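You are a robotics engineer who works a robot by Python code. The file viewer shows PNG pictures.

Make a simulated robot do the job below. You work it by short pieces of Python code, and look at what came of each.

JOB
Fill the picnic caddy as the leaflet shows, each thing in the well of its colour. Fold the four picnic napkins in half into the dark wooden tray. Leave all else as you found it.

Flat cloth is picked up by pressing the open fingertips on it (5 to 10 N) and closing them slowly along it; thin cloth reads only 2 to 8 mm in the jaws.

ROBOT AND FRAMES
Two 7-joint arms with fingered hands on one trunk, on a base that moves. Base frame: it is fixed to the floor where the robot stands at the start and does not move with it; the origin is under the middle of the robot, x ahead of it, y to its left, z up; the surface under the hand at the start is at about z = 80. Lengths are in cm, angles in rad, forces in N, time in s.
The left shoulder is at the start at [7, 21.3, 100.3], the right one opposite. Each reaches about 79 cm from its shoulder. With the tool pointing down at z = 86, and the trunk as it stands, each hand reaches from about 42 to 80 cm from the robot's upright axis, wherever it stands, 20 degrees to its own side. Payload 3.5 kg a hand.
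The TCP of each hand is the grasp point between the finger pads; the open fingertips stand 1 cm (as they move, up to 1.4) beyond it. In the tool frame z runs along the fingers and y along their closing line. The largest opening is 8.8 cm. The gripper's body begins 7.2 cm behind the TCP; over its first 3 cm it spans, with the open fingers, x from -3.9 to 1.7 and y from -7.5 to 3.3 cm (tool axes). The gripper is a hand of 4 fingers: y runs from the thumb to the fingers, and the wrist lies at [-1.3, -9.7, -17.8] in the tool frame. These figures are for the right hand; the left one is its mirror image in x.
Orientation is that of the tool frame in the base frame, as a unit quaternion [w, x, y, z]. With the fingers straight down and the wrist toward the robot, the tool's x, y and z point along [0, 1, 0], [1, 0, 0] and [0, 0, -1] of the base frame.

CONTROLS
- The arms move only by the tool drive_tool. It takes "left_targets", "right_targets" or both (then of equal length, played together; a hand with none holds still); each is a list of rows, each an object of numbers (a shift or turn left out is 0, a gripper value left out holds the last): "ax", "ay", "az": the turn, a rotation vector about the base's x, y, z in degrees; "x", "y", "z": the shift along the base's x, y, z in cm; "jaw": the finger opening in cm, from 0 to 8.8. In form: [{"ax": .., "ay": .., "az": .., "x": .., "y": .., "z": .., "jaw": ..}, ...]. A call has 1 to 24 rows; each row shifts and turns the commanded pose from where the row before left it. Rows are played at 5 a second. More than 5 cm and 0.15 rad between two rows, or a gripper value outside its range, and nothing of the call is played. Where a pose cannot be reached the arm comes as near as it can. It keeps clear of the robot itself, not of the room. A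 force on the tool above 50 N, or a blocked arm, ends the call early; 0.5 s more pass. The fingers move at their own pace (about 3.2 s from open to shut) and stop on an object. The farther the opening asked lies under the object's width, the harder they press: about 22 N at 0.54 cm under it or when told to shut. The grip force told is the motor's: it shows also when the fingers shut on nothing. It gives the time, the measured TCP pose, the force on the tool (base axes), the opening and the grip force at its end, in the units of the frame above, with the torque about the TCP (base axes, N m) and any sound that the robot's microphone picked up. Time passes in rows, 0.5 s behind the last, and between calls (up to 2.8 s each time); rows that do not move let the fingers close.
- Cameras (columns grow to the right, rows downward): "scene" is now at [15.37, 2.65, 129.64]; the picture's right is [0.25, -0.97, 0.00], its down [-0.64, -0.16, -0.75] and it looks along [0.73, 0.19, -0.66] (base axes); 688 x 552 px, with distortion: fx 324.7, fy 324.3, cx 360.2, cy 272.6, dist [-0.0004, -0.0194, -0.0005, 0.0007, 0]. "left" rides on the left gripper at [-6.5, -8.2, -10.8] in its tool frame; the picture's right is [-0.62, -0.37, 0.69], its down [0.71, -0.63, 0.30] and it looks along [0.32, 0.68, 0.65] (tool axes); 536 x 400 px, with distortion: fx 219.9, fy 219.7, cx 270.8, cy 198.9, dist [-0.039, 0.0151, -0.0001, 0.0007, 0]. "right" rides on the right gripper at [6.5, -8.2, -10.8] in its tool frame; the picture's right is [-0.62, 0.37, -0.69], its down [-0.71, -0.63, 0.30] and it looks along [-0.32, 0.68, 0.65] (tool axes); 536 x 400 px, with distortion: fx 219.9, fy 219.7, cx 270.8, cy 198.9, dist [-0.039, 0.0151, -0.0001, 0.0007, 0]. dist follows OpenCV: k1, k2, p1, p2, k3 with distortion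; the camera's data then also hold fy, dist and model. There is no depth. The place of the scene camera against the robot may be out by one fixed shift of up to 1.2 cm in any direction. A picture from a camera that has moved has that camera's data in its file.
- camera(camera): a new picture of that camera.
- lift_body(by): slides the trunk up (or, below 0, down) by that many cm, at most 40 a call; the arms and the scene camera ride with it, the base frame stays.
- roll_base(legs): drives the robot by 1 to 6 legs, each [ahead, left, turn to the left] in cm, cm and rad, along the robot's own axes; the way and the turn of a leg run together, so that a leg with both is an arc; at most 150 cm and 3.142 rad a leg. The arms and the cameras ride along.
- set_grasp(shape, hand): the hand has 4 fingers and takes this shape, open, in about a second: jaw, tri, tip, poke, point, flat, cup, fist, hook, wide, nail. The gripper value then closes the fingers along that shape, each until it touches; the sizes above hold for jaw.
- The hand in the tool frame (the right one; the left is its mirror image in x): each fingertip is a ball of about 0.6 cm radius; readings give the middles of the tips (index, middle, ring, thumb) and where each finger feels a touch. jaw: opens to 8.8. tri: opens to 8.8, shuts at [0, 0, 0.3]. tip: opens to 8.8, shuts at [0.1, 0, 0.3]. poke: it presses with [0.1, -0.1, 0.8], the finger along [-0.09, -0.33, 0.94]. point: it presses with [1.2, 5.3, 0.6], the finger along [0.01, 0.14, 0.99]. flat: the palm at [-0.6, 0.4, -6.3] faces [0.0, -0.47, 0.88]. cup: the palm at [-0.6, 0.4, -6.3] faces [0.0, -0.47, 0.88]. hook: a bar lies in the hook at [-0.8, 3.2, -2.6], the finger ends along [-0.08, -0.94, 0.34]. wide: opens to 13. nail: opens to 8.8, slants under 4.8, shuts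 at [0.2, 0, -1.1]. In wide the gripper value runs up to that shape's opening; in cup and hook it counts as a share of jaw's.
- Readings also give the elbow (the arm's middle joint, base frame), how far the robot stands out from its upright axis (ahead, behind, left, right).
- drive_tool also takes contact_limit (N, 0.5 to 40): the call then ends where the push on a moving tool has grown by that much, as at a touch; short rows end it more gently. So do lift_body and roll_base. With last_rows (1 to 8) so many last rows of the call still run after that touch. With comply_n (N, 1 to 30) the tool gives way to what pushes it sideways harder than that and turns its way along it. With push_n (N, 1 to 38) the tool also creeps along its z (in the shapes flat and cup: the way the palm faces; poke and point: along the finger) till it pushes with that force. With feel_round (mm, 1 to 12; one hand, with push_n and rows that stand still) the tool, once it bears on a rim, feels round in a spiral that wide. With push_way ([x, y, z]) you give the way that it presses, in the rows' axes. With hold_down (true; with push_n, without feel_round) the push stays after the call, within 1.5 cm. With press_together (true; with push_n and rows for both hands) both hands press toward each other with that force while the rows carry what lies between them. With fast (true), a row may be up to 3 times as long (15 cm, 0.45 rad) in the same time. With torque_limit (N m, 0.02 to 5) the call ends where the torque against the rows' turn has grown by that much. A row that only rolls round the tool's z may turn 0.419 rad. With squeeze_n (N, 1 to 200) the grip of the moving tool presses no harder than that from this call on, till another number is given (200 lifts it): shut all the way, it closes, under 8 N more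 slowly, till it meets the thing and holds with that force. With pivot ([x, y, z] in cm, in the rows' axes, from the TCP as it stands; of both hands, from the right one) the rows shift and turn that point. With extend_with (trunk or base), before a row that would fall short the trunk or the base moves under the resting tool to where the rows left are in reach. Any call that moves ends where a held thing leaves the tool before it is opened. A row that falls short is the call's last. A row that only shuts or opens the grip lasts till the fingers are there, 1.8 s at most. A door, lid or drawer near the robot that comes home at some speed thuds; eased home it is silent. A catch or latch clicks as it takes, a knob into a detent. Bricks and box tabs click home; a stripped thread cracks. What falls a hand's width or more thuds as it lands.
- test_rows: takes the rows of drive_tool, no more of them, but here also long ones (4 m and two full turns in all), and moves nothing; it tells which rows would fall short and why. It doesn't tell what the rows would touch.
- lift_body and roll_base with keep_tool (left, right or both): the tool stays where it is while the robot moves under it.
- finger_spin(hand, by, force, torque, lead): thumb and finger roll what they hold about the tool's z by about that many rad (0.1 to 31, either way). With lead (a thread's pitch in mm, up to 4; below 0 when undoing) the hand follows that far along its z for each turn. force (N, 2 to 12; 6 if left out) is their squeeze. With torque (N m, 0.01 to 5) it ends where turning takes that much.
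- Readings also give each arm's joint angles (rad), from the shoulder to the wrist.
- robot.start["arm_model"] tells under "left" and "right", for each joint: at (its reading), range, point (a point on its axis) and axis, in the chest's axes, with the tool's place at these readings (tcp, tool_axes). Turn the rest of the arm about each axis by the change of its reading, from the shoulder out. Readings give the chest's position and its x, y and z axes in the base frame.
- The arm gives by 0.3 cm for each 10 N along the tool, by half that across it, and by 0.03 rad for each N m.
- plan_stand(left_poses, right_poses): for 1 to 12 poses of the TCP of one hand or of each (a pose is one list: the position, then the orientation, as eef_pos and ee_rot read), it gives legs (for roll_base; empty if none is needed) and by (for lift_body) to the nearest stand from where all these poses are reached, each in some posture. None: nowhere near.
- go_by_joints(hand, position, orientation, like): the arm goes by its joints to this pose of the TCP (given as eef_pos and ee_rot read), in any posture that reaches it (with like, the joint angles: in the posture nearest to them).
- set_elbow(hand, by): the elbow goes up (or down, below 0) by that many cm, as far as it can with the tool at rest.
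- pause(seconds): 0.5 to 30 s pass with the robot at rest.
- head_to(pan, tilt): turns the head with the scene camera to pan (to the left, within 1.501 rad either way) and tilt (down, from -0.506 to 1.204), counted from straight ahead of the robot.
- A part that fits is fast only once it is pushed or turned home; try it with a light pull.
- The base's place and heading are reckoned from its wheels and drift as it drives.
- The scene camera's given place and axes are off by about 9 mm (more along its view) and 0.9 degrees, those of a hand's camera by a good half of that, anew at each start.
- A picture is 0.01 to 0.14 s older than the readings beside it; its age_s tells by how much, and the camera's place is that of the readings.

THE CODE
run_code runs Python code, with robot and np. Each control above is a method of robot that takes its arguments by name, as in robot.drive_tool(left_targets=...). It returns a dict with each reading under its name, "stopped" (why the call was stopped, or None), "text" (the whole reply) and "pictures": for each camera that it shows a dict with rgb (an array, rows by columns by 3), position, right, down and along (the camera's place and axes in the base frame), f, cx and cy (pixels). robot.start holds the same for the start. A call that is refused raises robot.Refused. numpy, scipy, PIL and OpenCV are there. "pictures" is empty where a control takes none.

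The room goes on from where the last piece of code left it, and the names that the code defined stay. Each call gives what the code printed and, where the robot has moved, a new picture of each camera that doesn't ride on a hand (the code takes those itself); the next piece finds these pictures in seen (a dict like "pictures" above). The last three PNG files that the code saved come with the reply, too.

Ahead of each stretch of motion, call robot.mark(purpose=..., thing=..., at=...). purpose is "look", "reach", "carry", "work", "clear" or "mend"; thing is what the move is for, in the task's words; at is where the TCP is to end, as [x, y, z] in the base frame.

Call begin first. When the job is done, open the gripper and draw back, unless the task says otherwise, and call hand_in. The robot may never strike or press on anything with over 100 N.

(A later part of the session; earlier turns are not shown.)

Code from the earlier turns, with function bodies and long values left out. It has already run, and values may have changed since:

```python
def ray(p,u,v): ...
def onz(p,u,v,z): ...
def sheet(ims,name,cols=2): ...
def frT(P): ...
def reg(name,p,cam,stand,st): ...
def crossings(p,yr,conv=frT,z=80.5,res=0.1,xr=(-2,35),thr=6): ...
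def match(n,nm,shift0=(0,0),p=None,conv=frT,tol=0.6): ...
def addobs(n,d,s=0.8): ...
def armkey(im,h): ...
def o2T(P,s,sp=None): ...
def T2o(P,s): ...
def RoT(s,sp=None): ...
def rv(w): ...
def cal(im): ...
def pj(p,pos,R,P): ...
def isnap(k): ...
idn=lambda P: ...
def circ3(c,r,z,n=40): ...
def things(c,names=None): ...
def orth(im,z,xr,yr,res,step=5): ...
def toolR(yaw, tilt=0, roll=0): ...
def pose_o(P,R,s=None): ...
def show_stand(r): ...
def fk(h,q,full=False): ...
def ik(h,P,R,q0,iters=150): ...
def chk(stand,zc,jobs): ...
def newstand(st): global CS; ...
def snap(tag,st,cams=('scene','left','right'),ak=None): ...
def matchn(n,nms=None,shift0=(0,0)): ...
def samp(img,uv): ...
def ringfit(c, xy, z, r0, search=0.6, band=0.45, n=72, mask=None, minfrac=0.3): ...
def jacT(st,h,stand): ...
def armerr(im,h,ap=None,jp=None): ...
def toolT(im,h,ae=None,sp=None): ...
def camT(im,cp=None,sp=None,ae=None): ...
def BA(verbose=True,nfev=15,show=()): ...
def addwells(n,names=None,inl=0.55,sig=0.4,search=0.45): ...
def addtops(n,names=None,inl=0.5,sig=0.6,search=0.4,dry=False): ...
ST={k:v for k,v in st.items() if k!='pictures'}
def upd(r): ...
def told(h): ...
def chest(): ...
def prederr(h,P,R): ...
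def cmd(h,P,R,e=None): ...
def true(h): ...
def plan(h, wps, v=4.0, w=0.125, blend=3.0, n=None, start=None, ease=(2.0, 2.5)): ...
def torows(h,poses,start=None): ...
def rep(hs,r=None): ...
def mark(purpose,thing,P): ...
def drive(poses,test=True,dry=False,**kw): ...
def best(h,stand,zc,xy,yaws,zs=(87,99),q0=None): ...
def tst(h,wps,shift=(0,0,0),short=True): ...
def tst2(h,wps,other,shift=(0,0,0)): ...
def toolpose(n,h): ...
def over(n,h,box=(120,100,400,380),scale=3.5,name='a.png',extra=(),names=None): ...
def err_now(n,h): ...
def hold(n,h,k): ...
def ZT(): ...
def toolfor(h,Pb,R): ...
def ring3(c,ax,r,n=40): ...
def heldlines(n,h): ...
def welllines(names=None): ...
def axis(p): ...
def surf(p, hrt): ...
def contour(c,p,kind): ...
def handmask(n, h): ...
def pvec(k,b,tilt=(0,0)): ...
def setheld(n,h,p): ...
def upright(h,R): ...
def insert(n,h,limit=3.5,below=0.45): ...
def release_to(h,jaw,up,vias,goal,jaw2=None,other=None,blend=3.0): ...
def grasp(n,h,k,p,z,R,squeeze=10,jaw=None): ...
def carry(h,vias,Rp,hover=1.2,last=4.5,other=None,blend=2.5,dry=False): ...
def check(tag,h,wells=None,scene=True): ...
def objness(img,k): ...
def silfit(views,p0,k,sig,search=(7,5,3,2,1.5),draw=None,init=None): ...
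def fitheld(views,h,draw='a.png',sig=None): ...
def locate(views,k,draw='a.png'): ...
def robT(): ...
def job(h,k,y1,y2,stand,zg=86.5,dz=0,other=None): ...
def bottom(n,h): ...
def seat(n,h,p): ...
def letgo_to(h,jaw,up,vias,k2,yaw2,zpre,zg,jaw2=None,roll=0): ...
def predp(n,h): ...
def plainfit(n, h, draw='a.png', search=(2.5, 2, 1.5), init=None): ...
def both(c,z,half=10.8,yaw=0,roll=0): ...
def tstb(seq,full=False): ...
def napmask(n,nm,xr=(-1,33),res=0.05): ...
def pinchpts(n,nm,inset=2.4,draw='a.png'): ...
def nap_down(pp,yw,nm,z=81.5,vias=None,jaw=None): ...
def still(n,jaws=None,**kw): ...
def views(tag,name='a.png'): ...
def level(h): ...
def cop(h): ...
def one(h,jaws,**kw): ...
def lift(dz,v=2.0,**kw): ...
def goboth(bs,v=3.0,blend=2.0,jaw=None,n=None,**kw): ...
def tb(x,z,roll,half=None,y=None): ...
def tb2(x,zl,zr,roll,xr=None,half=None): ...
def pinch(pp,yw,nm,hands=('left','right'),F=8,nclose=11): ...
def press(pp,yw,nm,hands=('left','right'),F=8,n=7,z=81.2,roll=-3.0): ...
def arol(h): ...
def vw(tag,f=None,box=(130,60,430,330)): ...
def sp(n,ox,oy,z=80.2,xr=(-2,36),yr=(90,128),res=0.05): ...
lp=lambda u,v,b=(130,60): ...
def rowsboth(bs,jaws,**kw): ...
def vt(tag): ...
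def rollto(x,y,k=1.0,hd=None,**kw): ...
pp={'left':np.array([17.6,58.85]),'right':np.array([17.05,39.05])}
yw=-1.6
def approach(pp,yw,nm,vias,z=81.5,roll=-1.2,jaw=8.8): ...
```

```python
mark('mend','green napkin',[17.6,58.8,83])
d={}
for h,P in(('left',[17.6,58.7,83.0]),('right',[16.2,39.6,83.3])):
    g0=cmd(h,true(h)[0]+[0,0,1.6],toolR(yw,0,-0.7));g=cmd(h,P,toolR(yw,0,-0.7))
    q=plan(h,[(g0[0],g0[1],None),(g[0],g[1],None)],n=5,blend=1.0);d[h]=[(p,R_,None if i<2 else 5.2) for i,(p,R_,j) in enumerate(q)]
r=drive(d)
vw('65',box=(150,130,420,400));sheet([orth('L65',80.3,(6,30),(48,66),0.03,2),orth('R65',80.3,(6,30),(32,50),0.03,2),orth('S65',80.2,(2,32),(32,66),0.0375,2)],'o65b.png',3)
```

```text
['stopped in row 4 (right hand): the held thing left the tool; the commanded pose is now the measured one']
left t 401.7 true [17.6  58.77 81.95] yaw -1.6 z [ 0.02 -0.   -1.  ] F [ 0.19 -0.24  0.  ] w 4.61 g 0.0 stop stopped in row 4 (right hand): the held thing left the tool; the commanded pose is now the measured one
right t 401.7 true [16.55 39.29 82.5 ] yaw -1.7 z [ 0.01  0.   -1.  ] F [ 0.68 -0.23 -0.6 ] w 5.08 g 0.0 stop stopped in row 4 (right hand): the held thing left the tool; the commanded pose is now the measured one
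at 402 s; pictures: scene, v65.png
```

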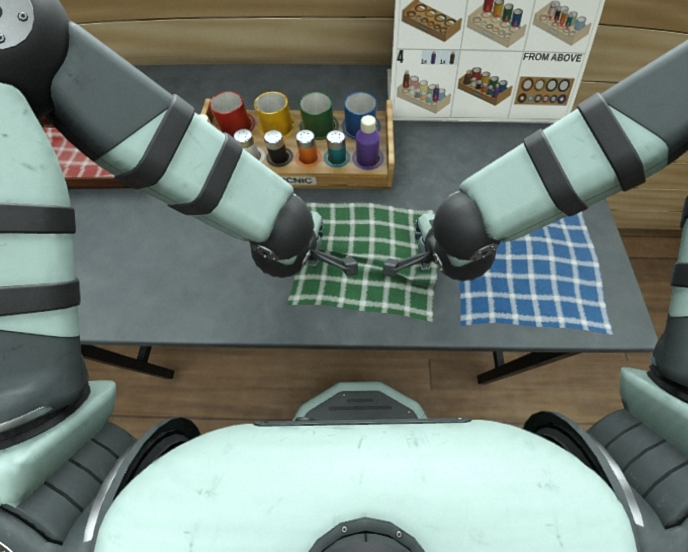

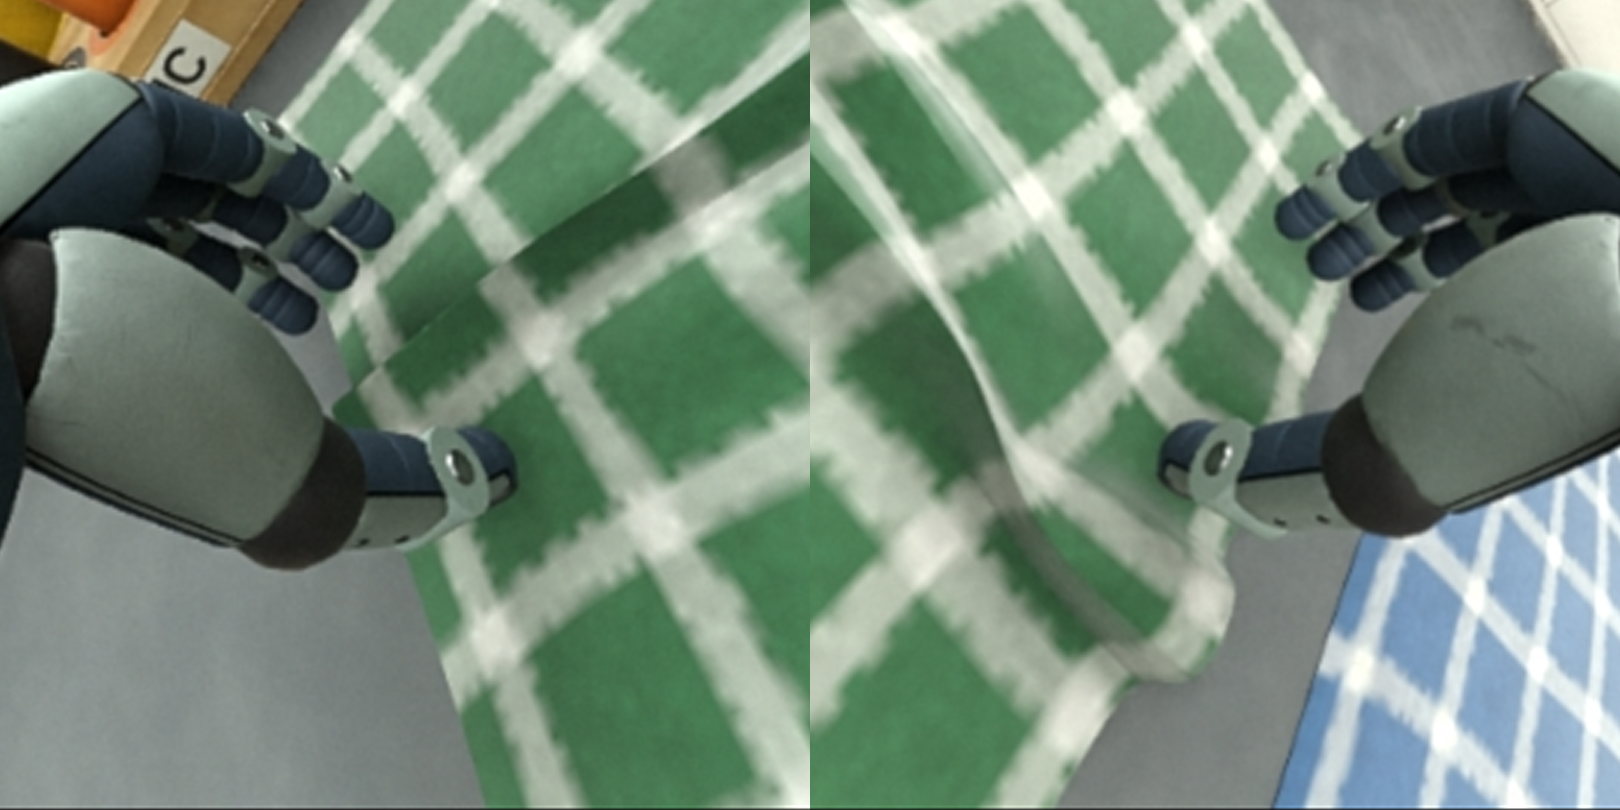

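```python
pp['left']=np.array([17.5,58.7])
r=press(pp,yw,'green',hands=('left',),F=5,n=7,z=81.25,roll=-0.7)
r=one('left',[0,0,0,0],squeeze_n=7)
vw('66',box=(150,130,420,400));orth('S66',80.2,(-2,36),(30,68),0.05).save('o66.png')
```

```text
left t 403.3 true [17.57 58.76 81.06] yaw -1.6 z [ 0.01 -0.   -1.  ] F [ 0.62 -0.15  5.8 ] w 5.36 g 0.1 stop None
left [[-0.42, 3.21, 0.3], [0.82, 3.21, 0.34], [2.29, 3.24, 0.0], [0.04, -3.23, 0.21]] (-5.8, -3.23) None
left t 406.6 true [17.46 58.63 81.03] yaw -1.6 z [ 0.01 -0.   -1.  ] F [-3.12 -1.05  7.2 ] w 0.76 g 6.9 stop None
[[-0.47, -0.18, 0.17], [0.93, 1.62, 0.34], [2.35, 0.3, -0.01], [0.13, -1.35, 0.3]] (-7.3, -2.37) []
at 407 s; pictures: scene, v66.png, o66.png
```

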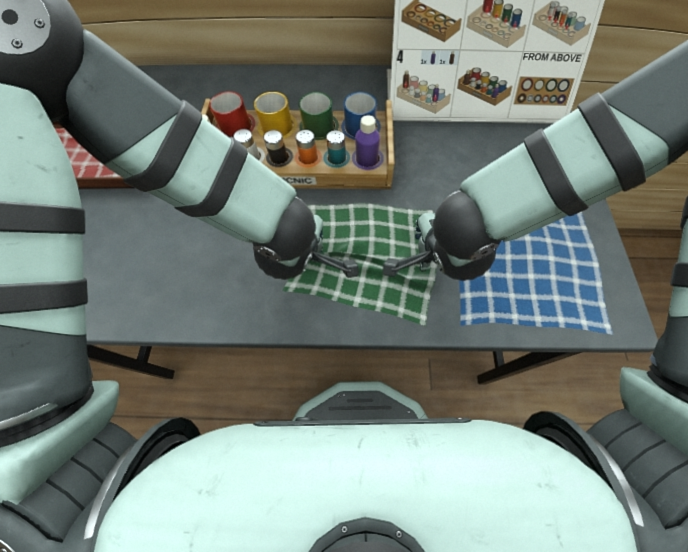

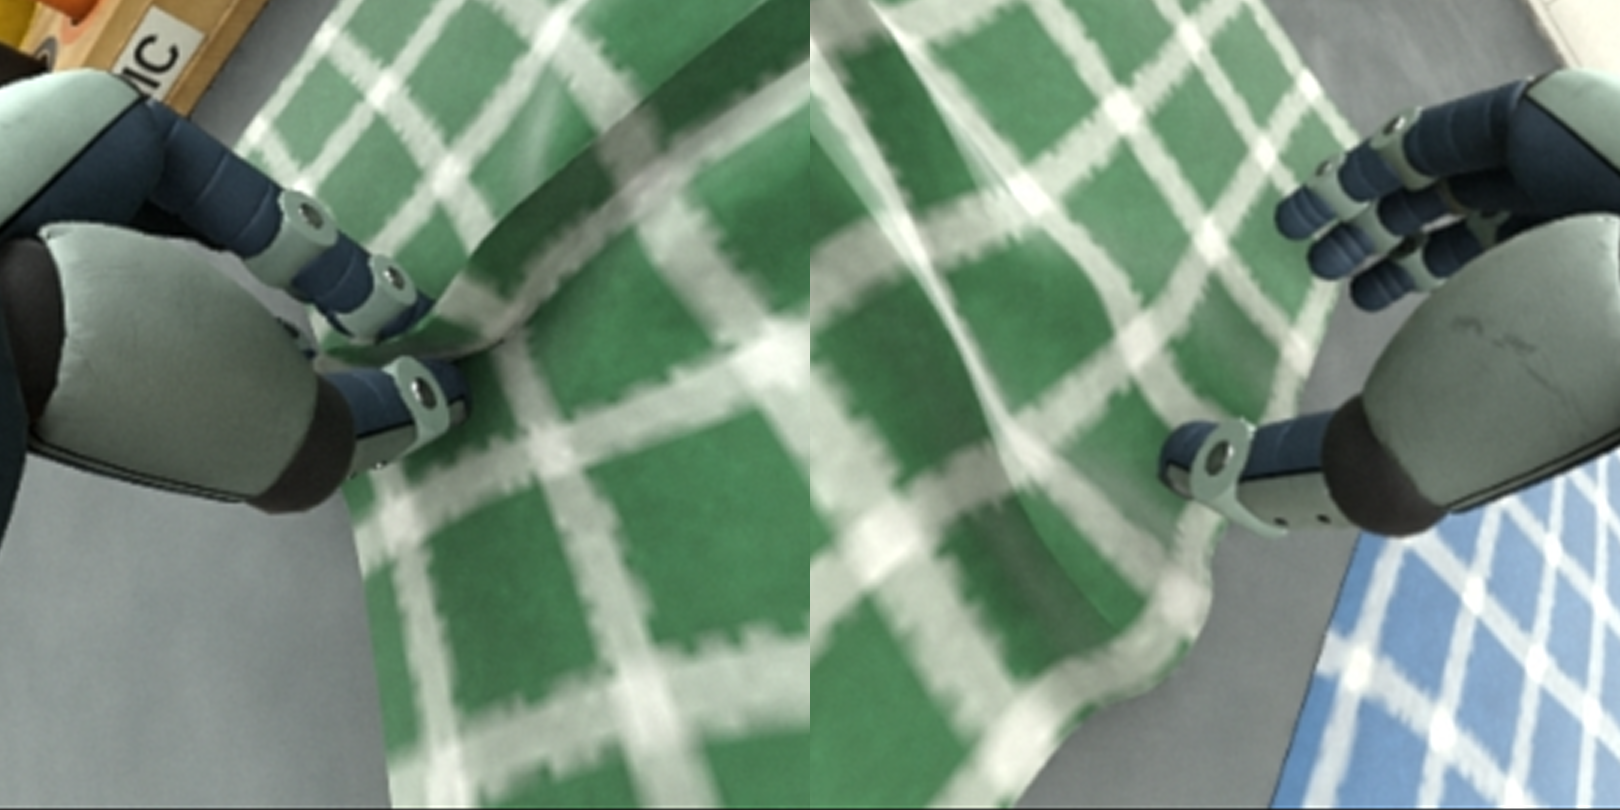

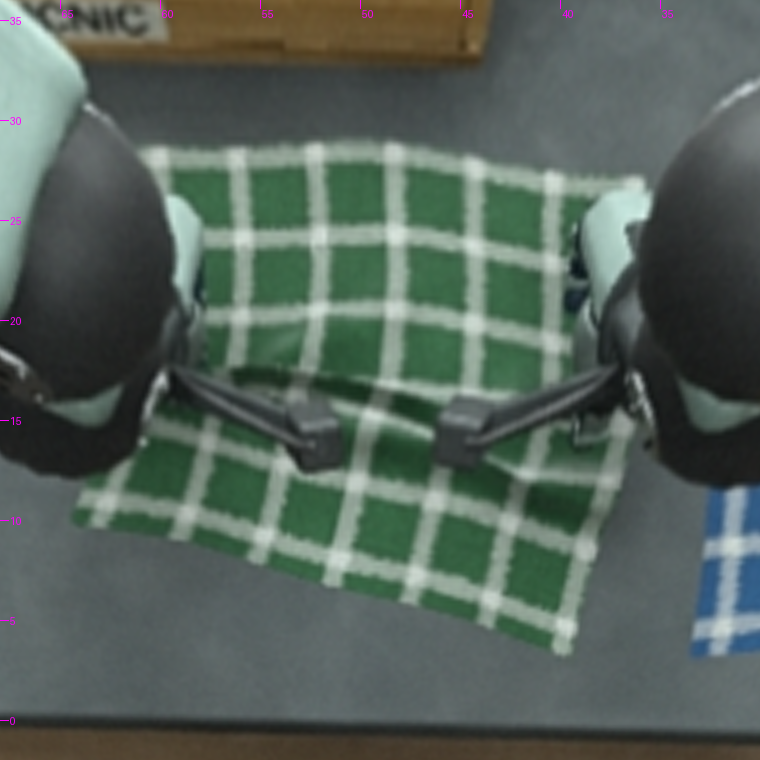

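```python
mark('mend','green napkin',[16.8,58.7,81.2])
P=true('left')[0]
ps=[]
for dx,dz,ro,j in[(0,0.05,-3,None),(0,0.1,-5.5,None),(-0.1,0.15,-6,4.4),(-0.2,0.2,-6,4.4),(-0.35,0.25,-6,4.4),(-0.5,0.3,-6,4.4),(-0.6,0.3,-6,4.4),(-0.6,0.3,-6,4.4)]:
    ps.append(cmd('left',P+[dx,0,dz],toolR(yw,0,ro))+(j,))
r=drive({'left':ps},push_n=3,push_way=[0,0,-1]);print(ST['left_fingertips'])
vw('67',box=(150,130,420,400));orth('S67',80.2,(-2,36),(30,68),0.05).save('o67.png')
```

```text
left t 408.7 true [17.16 58.65 81.39] yaw -1.6 z [ 0.11 -0.   -0.99] F [ 2.81 -0.34  6.6 ] w 4.79 g 0.1 stop None
[[-0.59, 2.79, 0.32], [0.97, 2.81, 0.33], [2.26, 2.74, -0.07], [-0.01, -3.04, 0.34]]
at 409 s; pictures: scene, v67.png, o67.png
```

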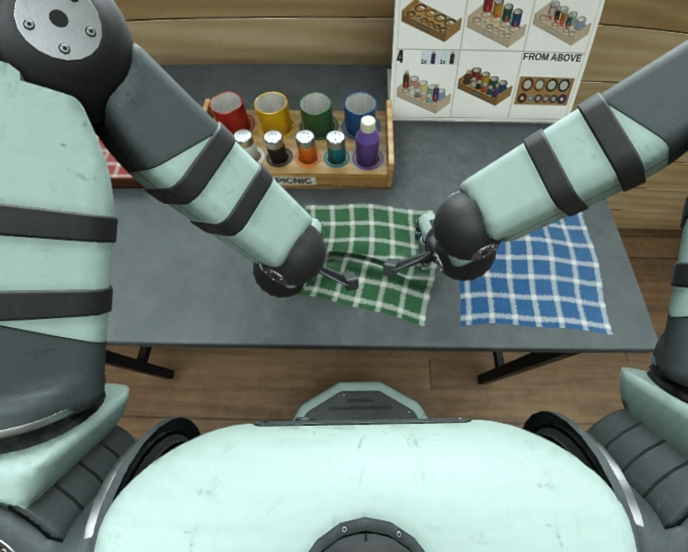

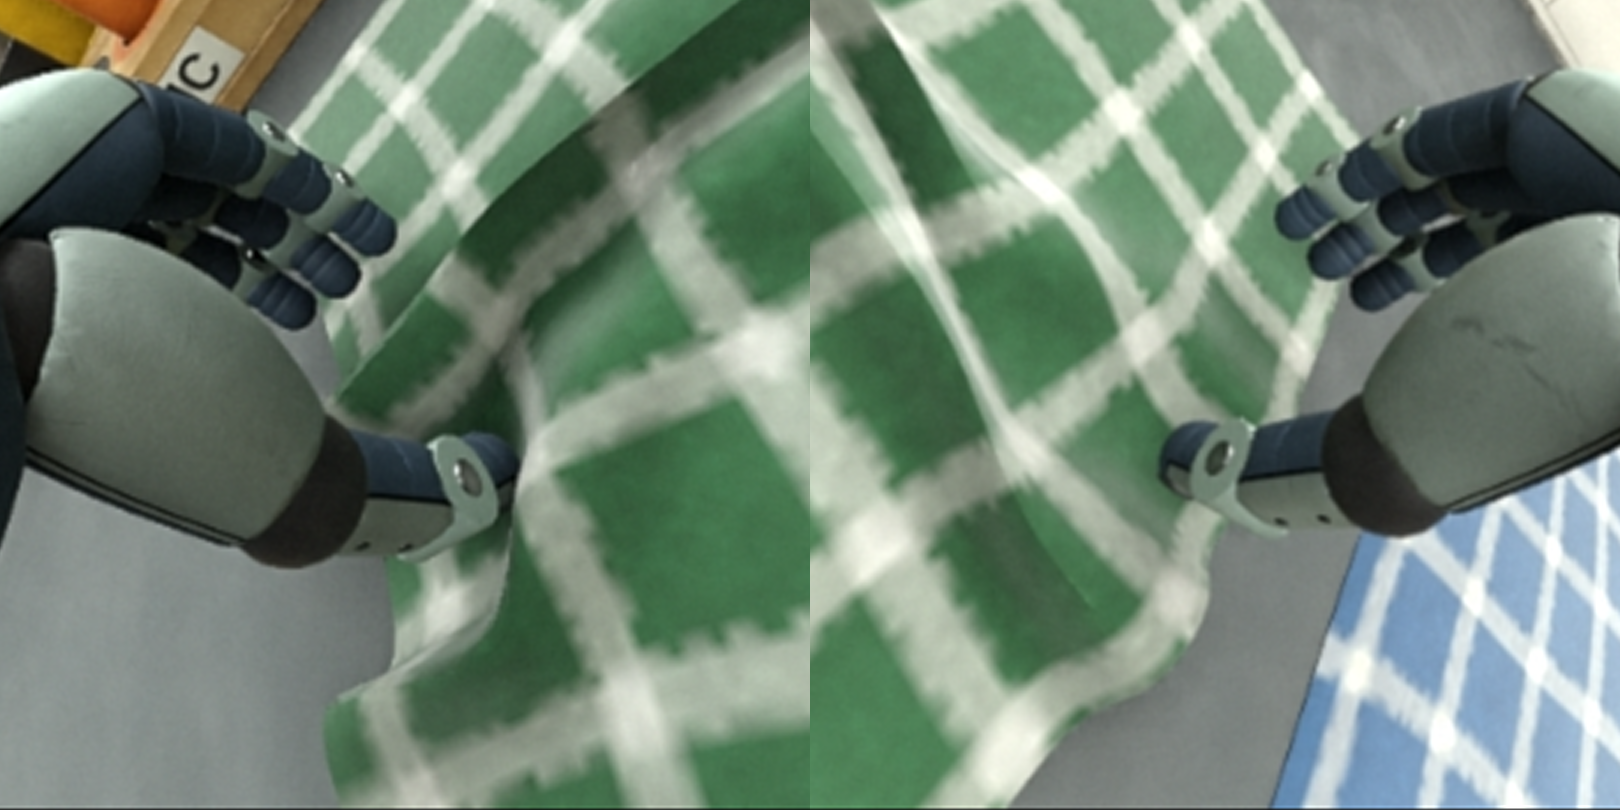

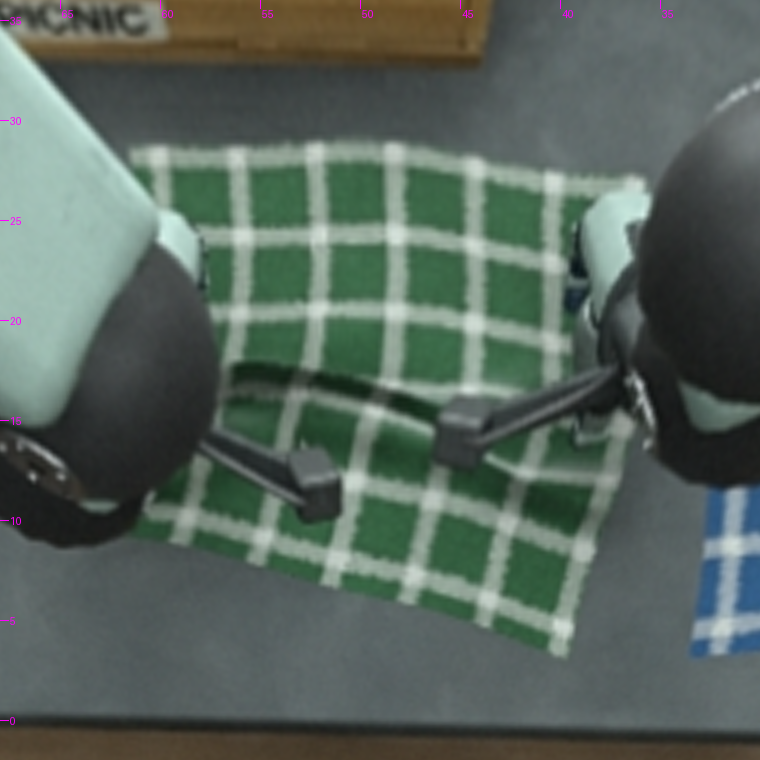

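```python
def crest(nh,uv,ns,pts):
    # ray of hand picture against the plane through the scene camera and two scene-ortho points (x,y on z=80.2)
    c=np.array(cal(ns)['position'],float);A,B=[np.r_[p,80.2] for p in pts];n=np.cross(A-c,B-c)
    p=cal(nh);o=np.array(p['position'],float);d=ray(p,*uv);return o+d*(n@(c-o))/(n@d)
b=(150,130)
print(crest('L67',lp(448,252,b),'S67',[(17.8,56.5),(17.8,54)]),crest('L67',lp(605,108,b),'S67',[(17.8,54),(17.4,51.5)]))
for z in(81.5,82,82.5,83): print(z,onz(cal('L67'),*lp(448,252,b),z),onz(cal('L67'),*lp(385,335,b),z),onz(cal('L67'),*lp(332,402,b),z))
print(onz(cal('L67'),*lp(462,172,b),80.2),[onz(cal('L67'),*lp(497,310,b),z) for z in(80.3,81,81.7)])
```

```text
[16.51 56.25 82.54] [16.65 52.68 81.93]
81.5 [17.52 56.67 81.5 ] [17.25 58.85 81.5 ] [17.05 60.8  81.5 ]
82 [17.03 56.47 82.  ] [16.77 58.53 82.  ] [16.59 60.37 82.  ]
82.5 [16.54 56.27 82.5 ] [16.3  58.22 82.5 ] [16.13 59.95 82.5 ]
83 [16.06 56.07 83.  ] [15.83 57.9  83.  ] [15.67 59.52 83.  ]
[20.23 55.77 80.2 ] [array([16.59, 56.94, 80.3 ]), array([16.04, 56.67, 81.  ]), array([15.5 , 56.41, 81.7 ])]
at 409 s; pictures: none, as the robot has not moved
```

```python
mark('work','green napkin',[16.3,58.4,81.45])
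ps=[cmd('left',P,toolR(yw,0,ro))+(j,) for P,ro,j in[([17.15,58.65,81.65],-4,None),([17.0,58.6,81.6],-2,0),([16.8,58.5,81.5],-0.7,0),([16.55,58.45,81.45],-0.7,0),([16.35,58.4,81.45],-0.7,0)]]
ps+=[ps[-1]]*6
r=drive({'left':ps},squeeze_n=12);print(ST['left_fingertips'])
vw('68',box=(150,130,420,400));orth('S68',80.2,(-2,36),(30,68),0.05).save('o68.png')
```

```text
left t 411.4 true [16.11 58.4  81.31] yaw -1.4 z [ 0.01 -0.   -1.  ] F [0.38 0.17 0.9 ] w 0.0 g 11.5 stop None
[[-0.56, 0.35, 0.41], [0.96, 0.05, 0.37], [2.28, -0.08, 0.05], [0.03, -0.78, 0.33]]
at 412 s; pictures: scene, v68.png, o68.png
```

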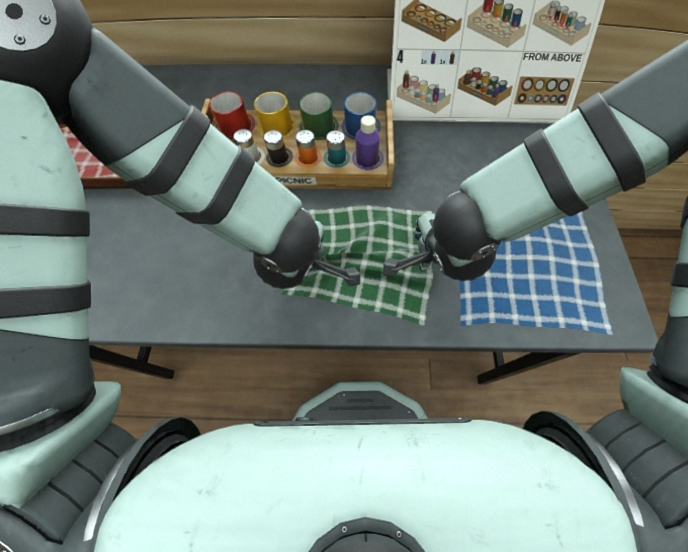

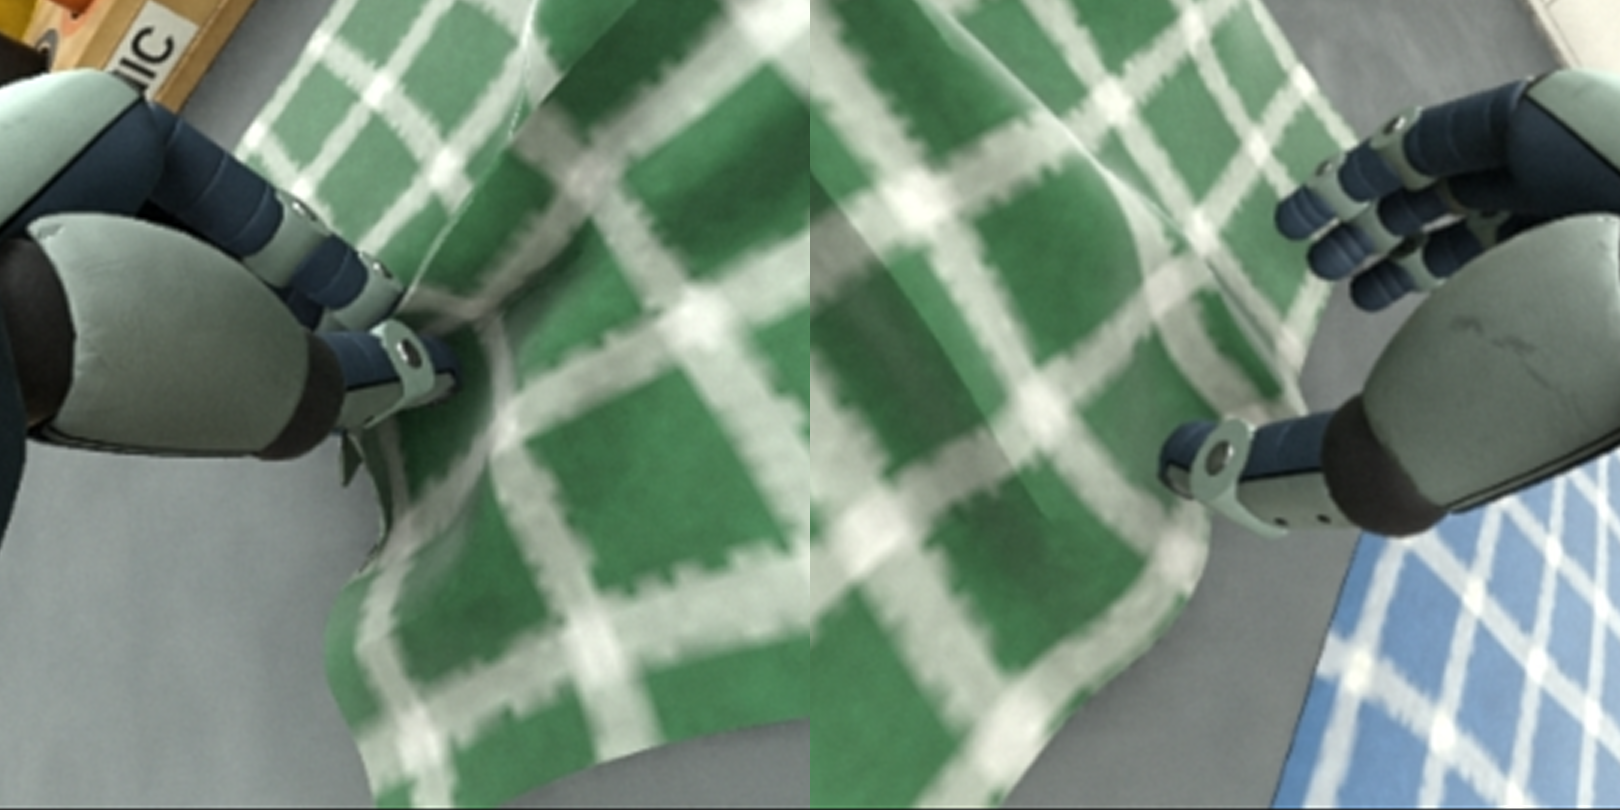

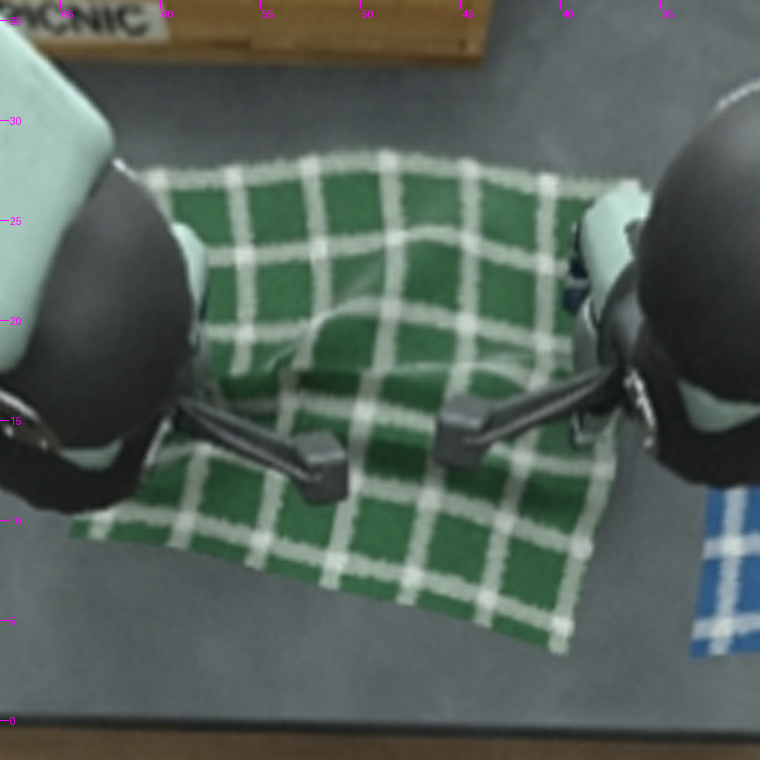

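```python
mark('carry','green napkin',[16.3,58.8,85.5])
gl=cmd('left',[16.3,58.9,85.5],toolR(yw));gr=cmd('right',[15.8,39.6,84.3],toolR(yw,0,-0.7))
r=drive({'left':plan('left',[(gl[0],gl[1],None)],n=7),'right':plan('right',[(gr[0],gr[1],None)],n=7)})
vw('69',box=(150,100,420,400));orth('S69',80.2,(-2,36),(30,68),0.05).save('o69.png')
```

```text
left t 413.6 true [16.27 58.97 85.44] yaw -2.0 z [-0.  0. -1.] F [ 0.33 -0.25  0.2 ] w 0.0 g 12.2 stop None
right t 413.6 true [15.72 39.6  84.25] yaw -1.6 z [ 0.01  0.   -1.  ] F [ 0.47 -0.27 -0.6 ] w 5.11 g 0.0 stop None
at 414 s; pictures: scene, v69.png, o69.png
```

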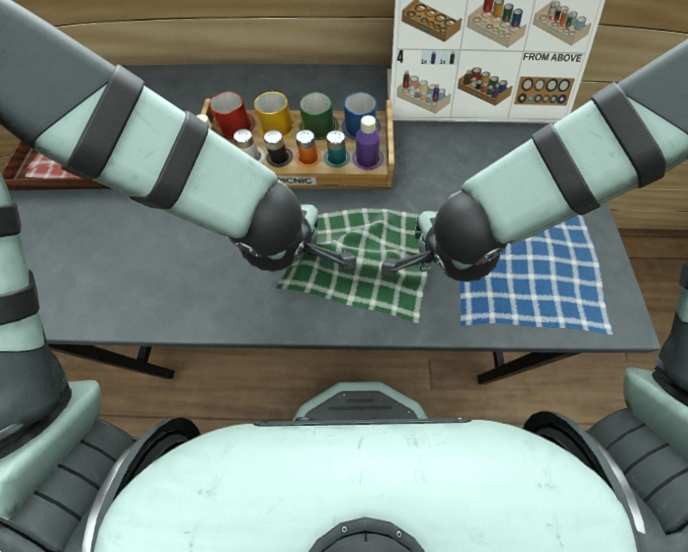

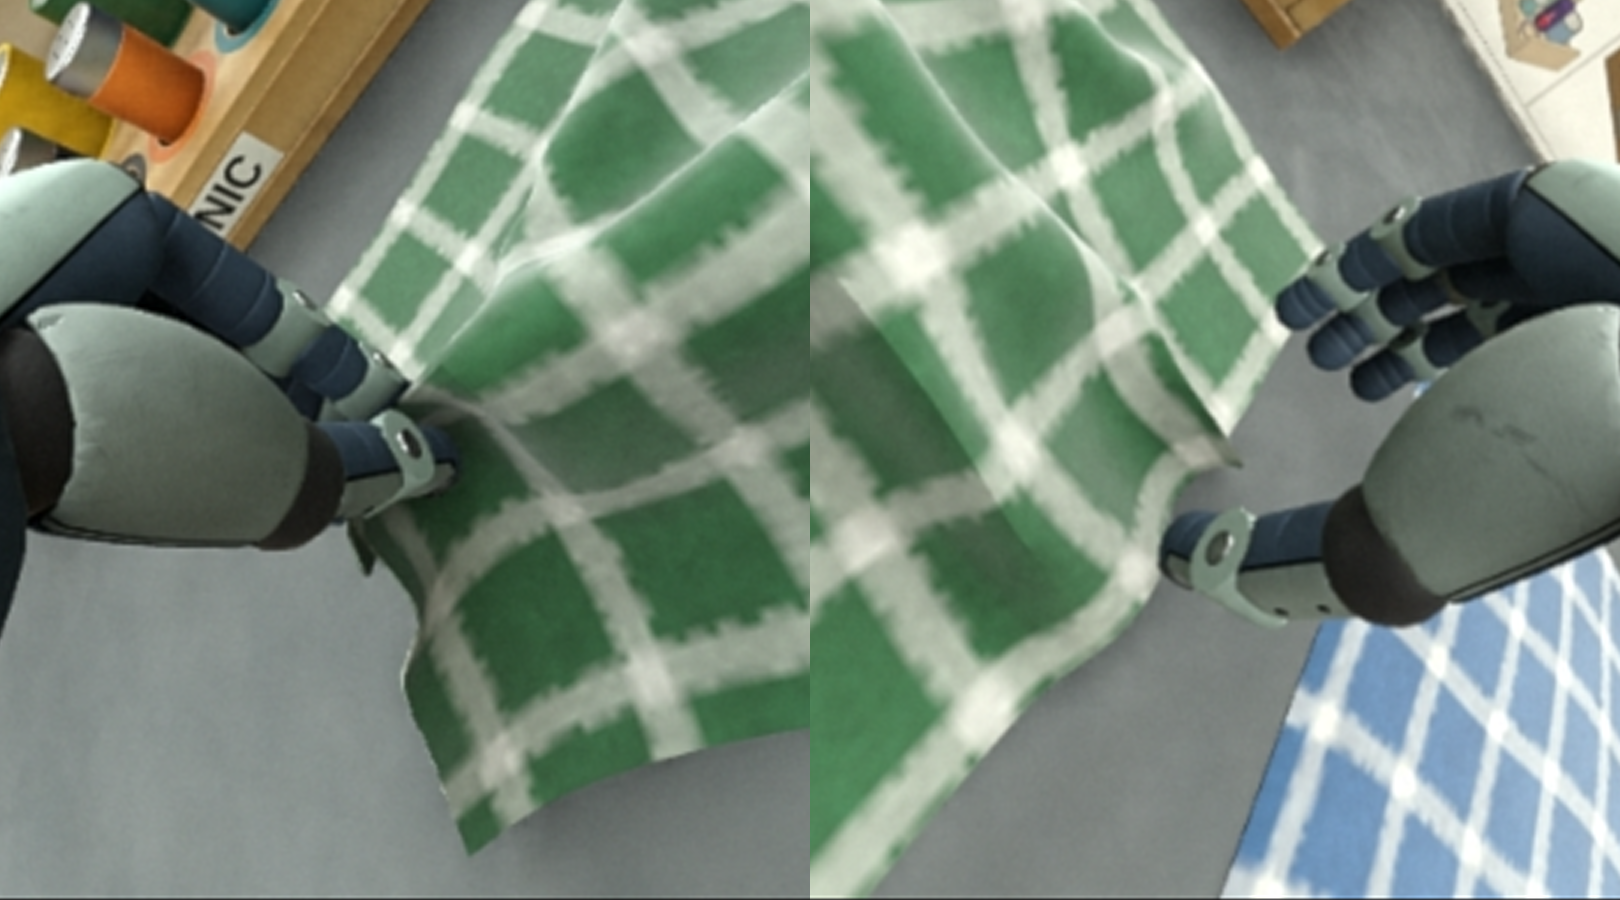

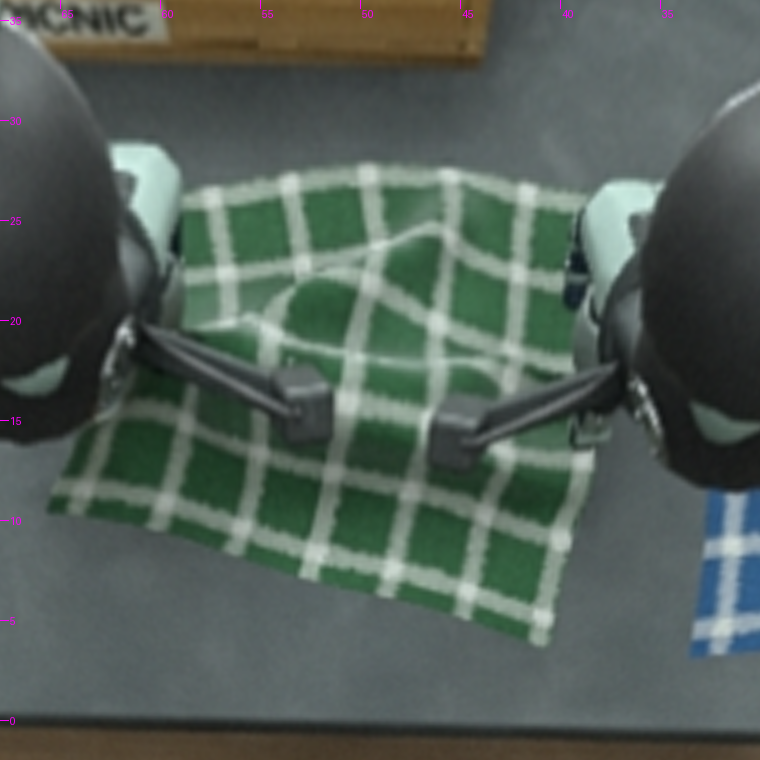

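```python
sheet([orth('L69',81.5,(2,28),(36,56),0.03,2),orth('R69',81.5,(2,28),(36,56),0.03,2)],'o69b.png')
print(cal('L69')['position'],cal('R69')['position'])
```

```text
[ 8.75 53.29 95.62] [ 7.7  46.14 94.23]
at 414 s; pictures: o69b.png
```

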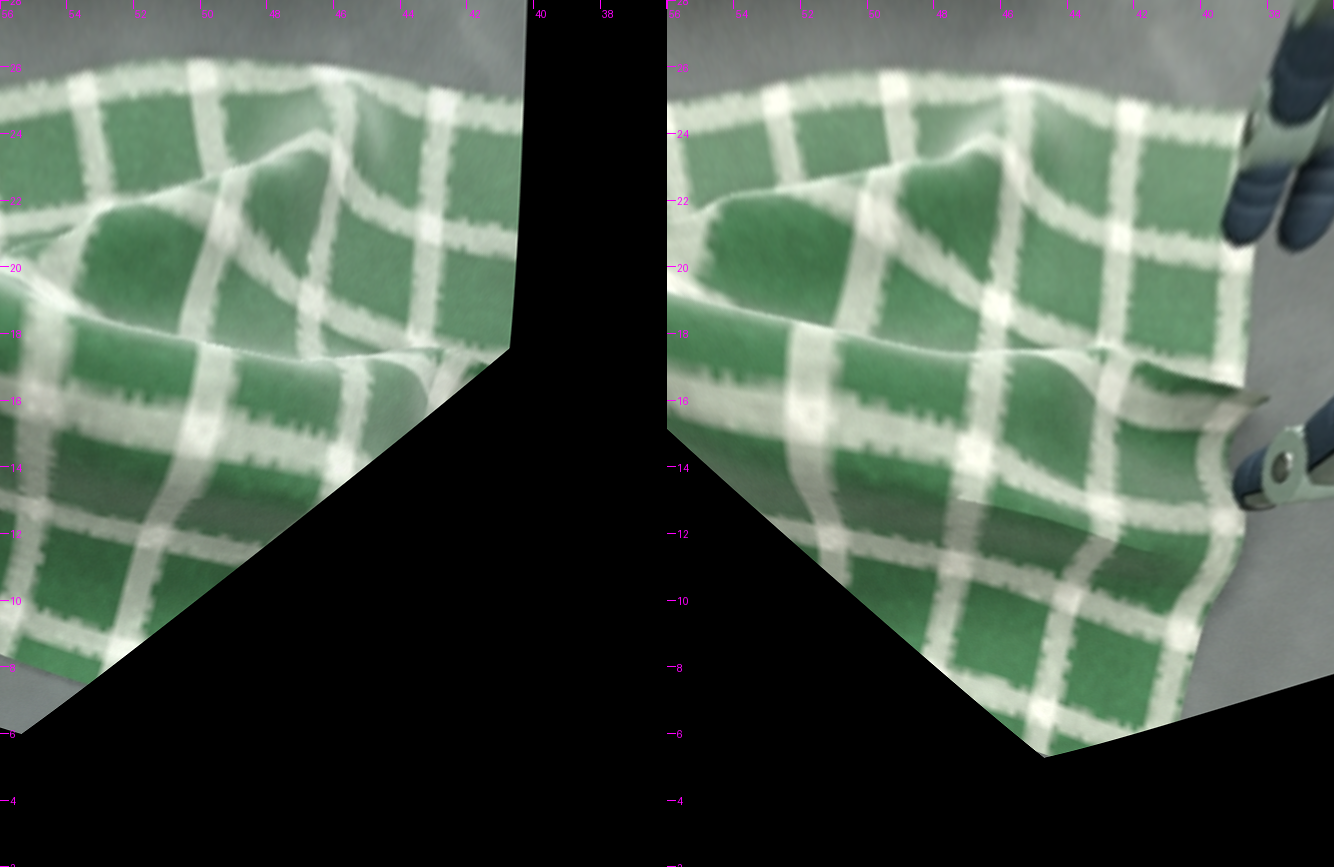

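```python
mark('reach','green napkin',[14.4,42.8,81.5])
Rr=toolR(-6,0,3)
W=[cmd('right',[14.9,41.8,84.3],toolR(-4,0,1))+(8.2,),cmd('right',[14.4,42.8,83.6],Rr)+(8.2,),cmd('right',[14.4,42.8,81.5],Rr)+(8.2,)]
ps=plan('right',W,n=9,blend=1.0);g=cmd('right',[14.4,42.8,81.45],toolR(-6,0,4))
ps+=[(g[0],g[1],8.2),(g[0],g[1],3.0),(g[0],g[1],3.0)]
r=drive({'right':ps},squeeze_n=12);print(ST['right_fingertips'])
vw('70',box=(150,100,420,400));sheet([orth('L70',81.5,(2,28),(36,56),0.03,2),orth('R70',81.5,(2,28),(36,56),0.03,2)],'o70b.png')
```

```text
right t 418.0 true [14.46 42.85 81.49] yaw -5.9 z [-0.07  0.   -1.  ] F [ 0.34 -0.11 -0.3 ] w 2.09 g 1.3 stop None
[[0.53, 1.36, 0.18], [-0.87, 1.54, 0.32], [-2.3, 1.06, 0.09], [-0.02, -1.34, 0.05]]
at 418 s; pictures: scene, v70.png, o70b.png
```

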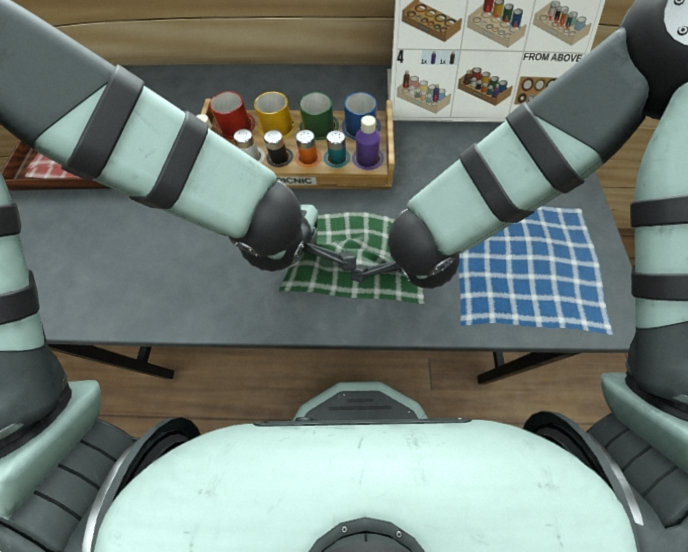

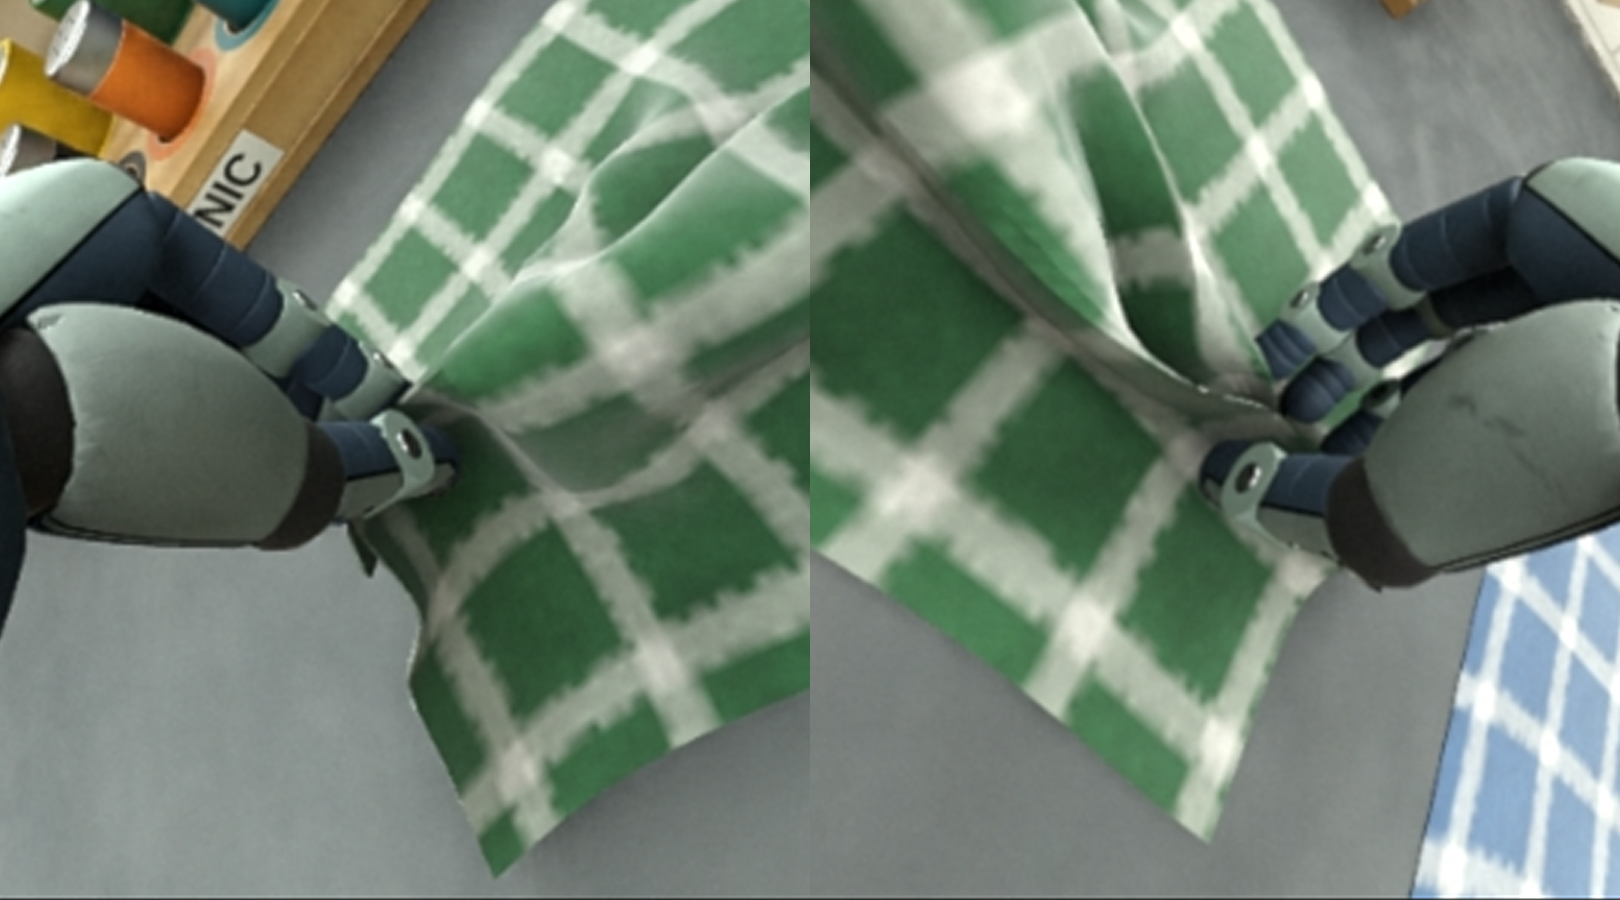

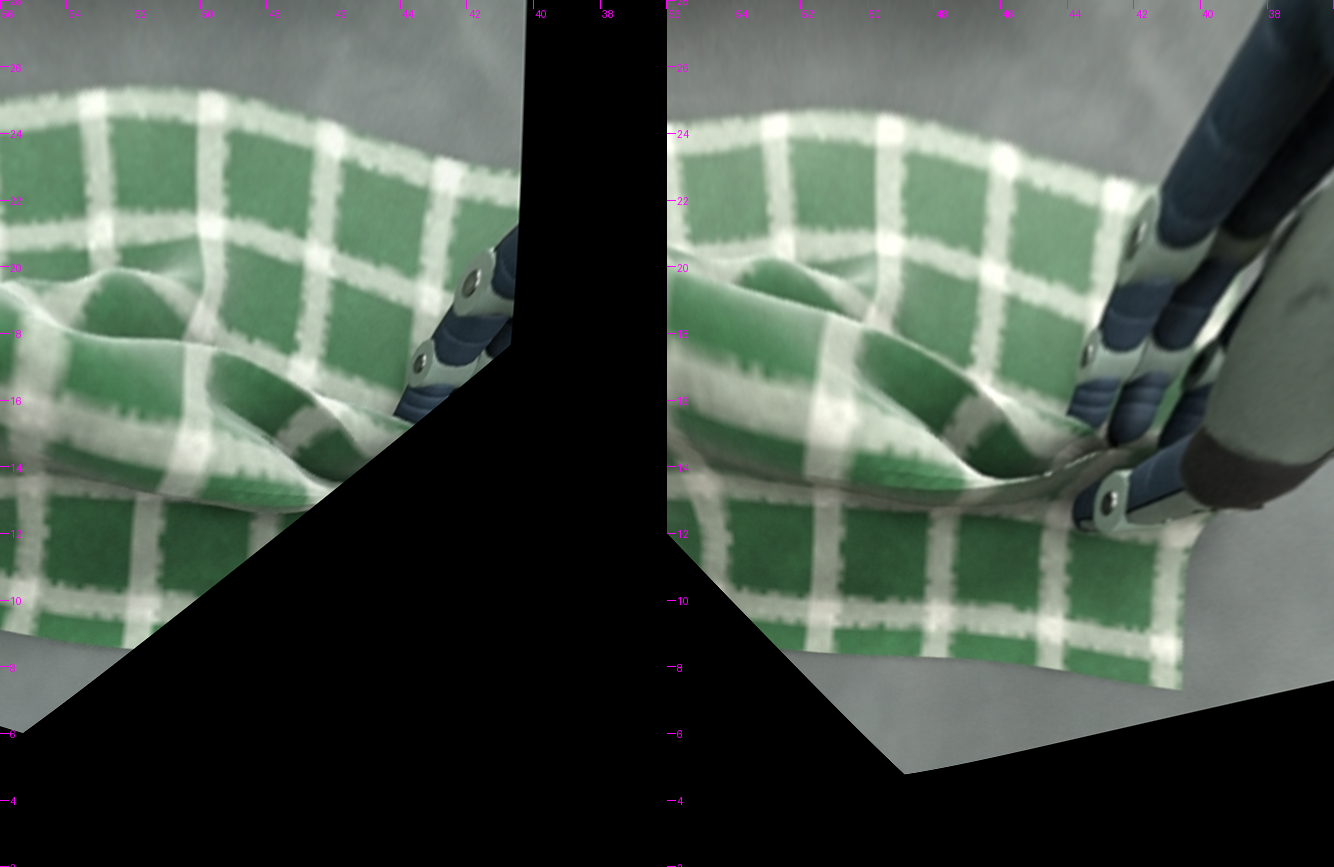

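```python
mark('mend','green napkin',[16.3,68,90])
Wl=[cmd('left',[16.3,59.2,86.3],toolR(-1))+(None,),cmd('left',[16.3,63,88.5],toolR(0))+(None,),cmd('left',[16.3,68,89.5],toolR(0))+(None,)]
Wr=[cmd('right',[14.5,42.8,85.5],toolR(-5,0,1))+(5.0,),cmd('right',[15,43,88],toolR(-3,0,0))+(5.0,),cmd('right',[15.5,46.5,88],toolR(-1,0,0))+(5.0,)]
pl=plan('left',Wl,n=11,blend=1.5);p0=told('left');pl=[(p0[0],p0[1],None)]*3+pl
r=drive({'left':pl,'right':plan('right',Wr,n=12,blend=1.5)})
vw('71',box=(150,60,450,400));orth('S71',80.2,(-2,36),(38,76),0.05).save('o71.png')
```

```text
left t 422.4 true [16.23 68.08 89.53] yaw -0.2 z [-0. -0. -1.] F [-0.01 -0.64  0.1 ] w 0.0 g 11.4 stop None
right t 422.4 true [15.47 46.48 87.94] yaw -1.1 z [-0.01  0.   -1.  ] F [ 0.12 -0.16 -0.4 ] w 4.9 g 0.1 stop None
at 422 s; pictures: scene, v71.png, o71.png
```

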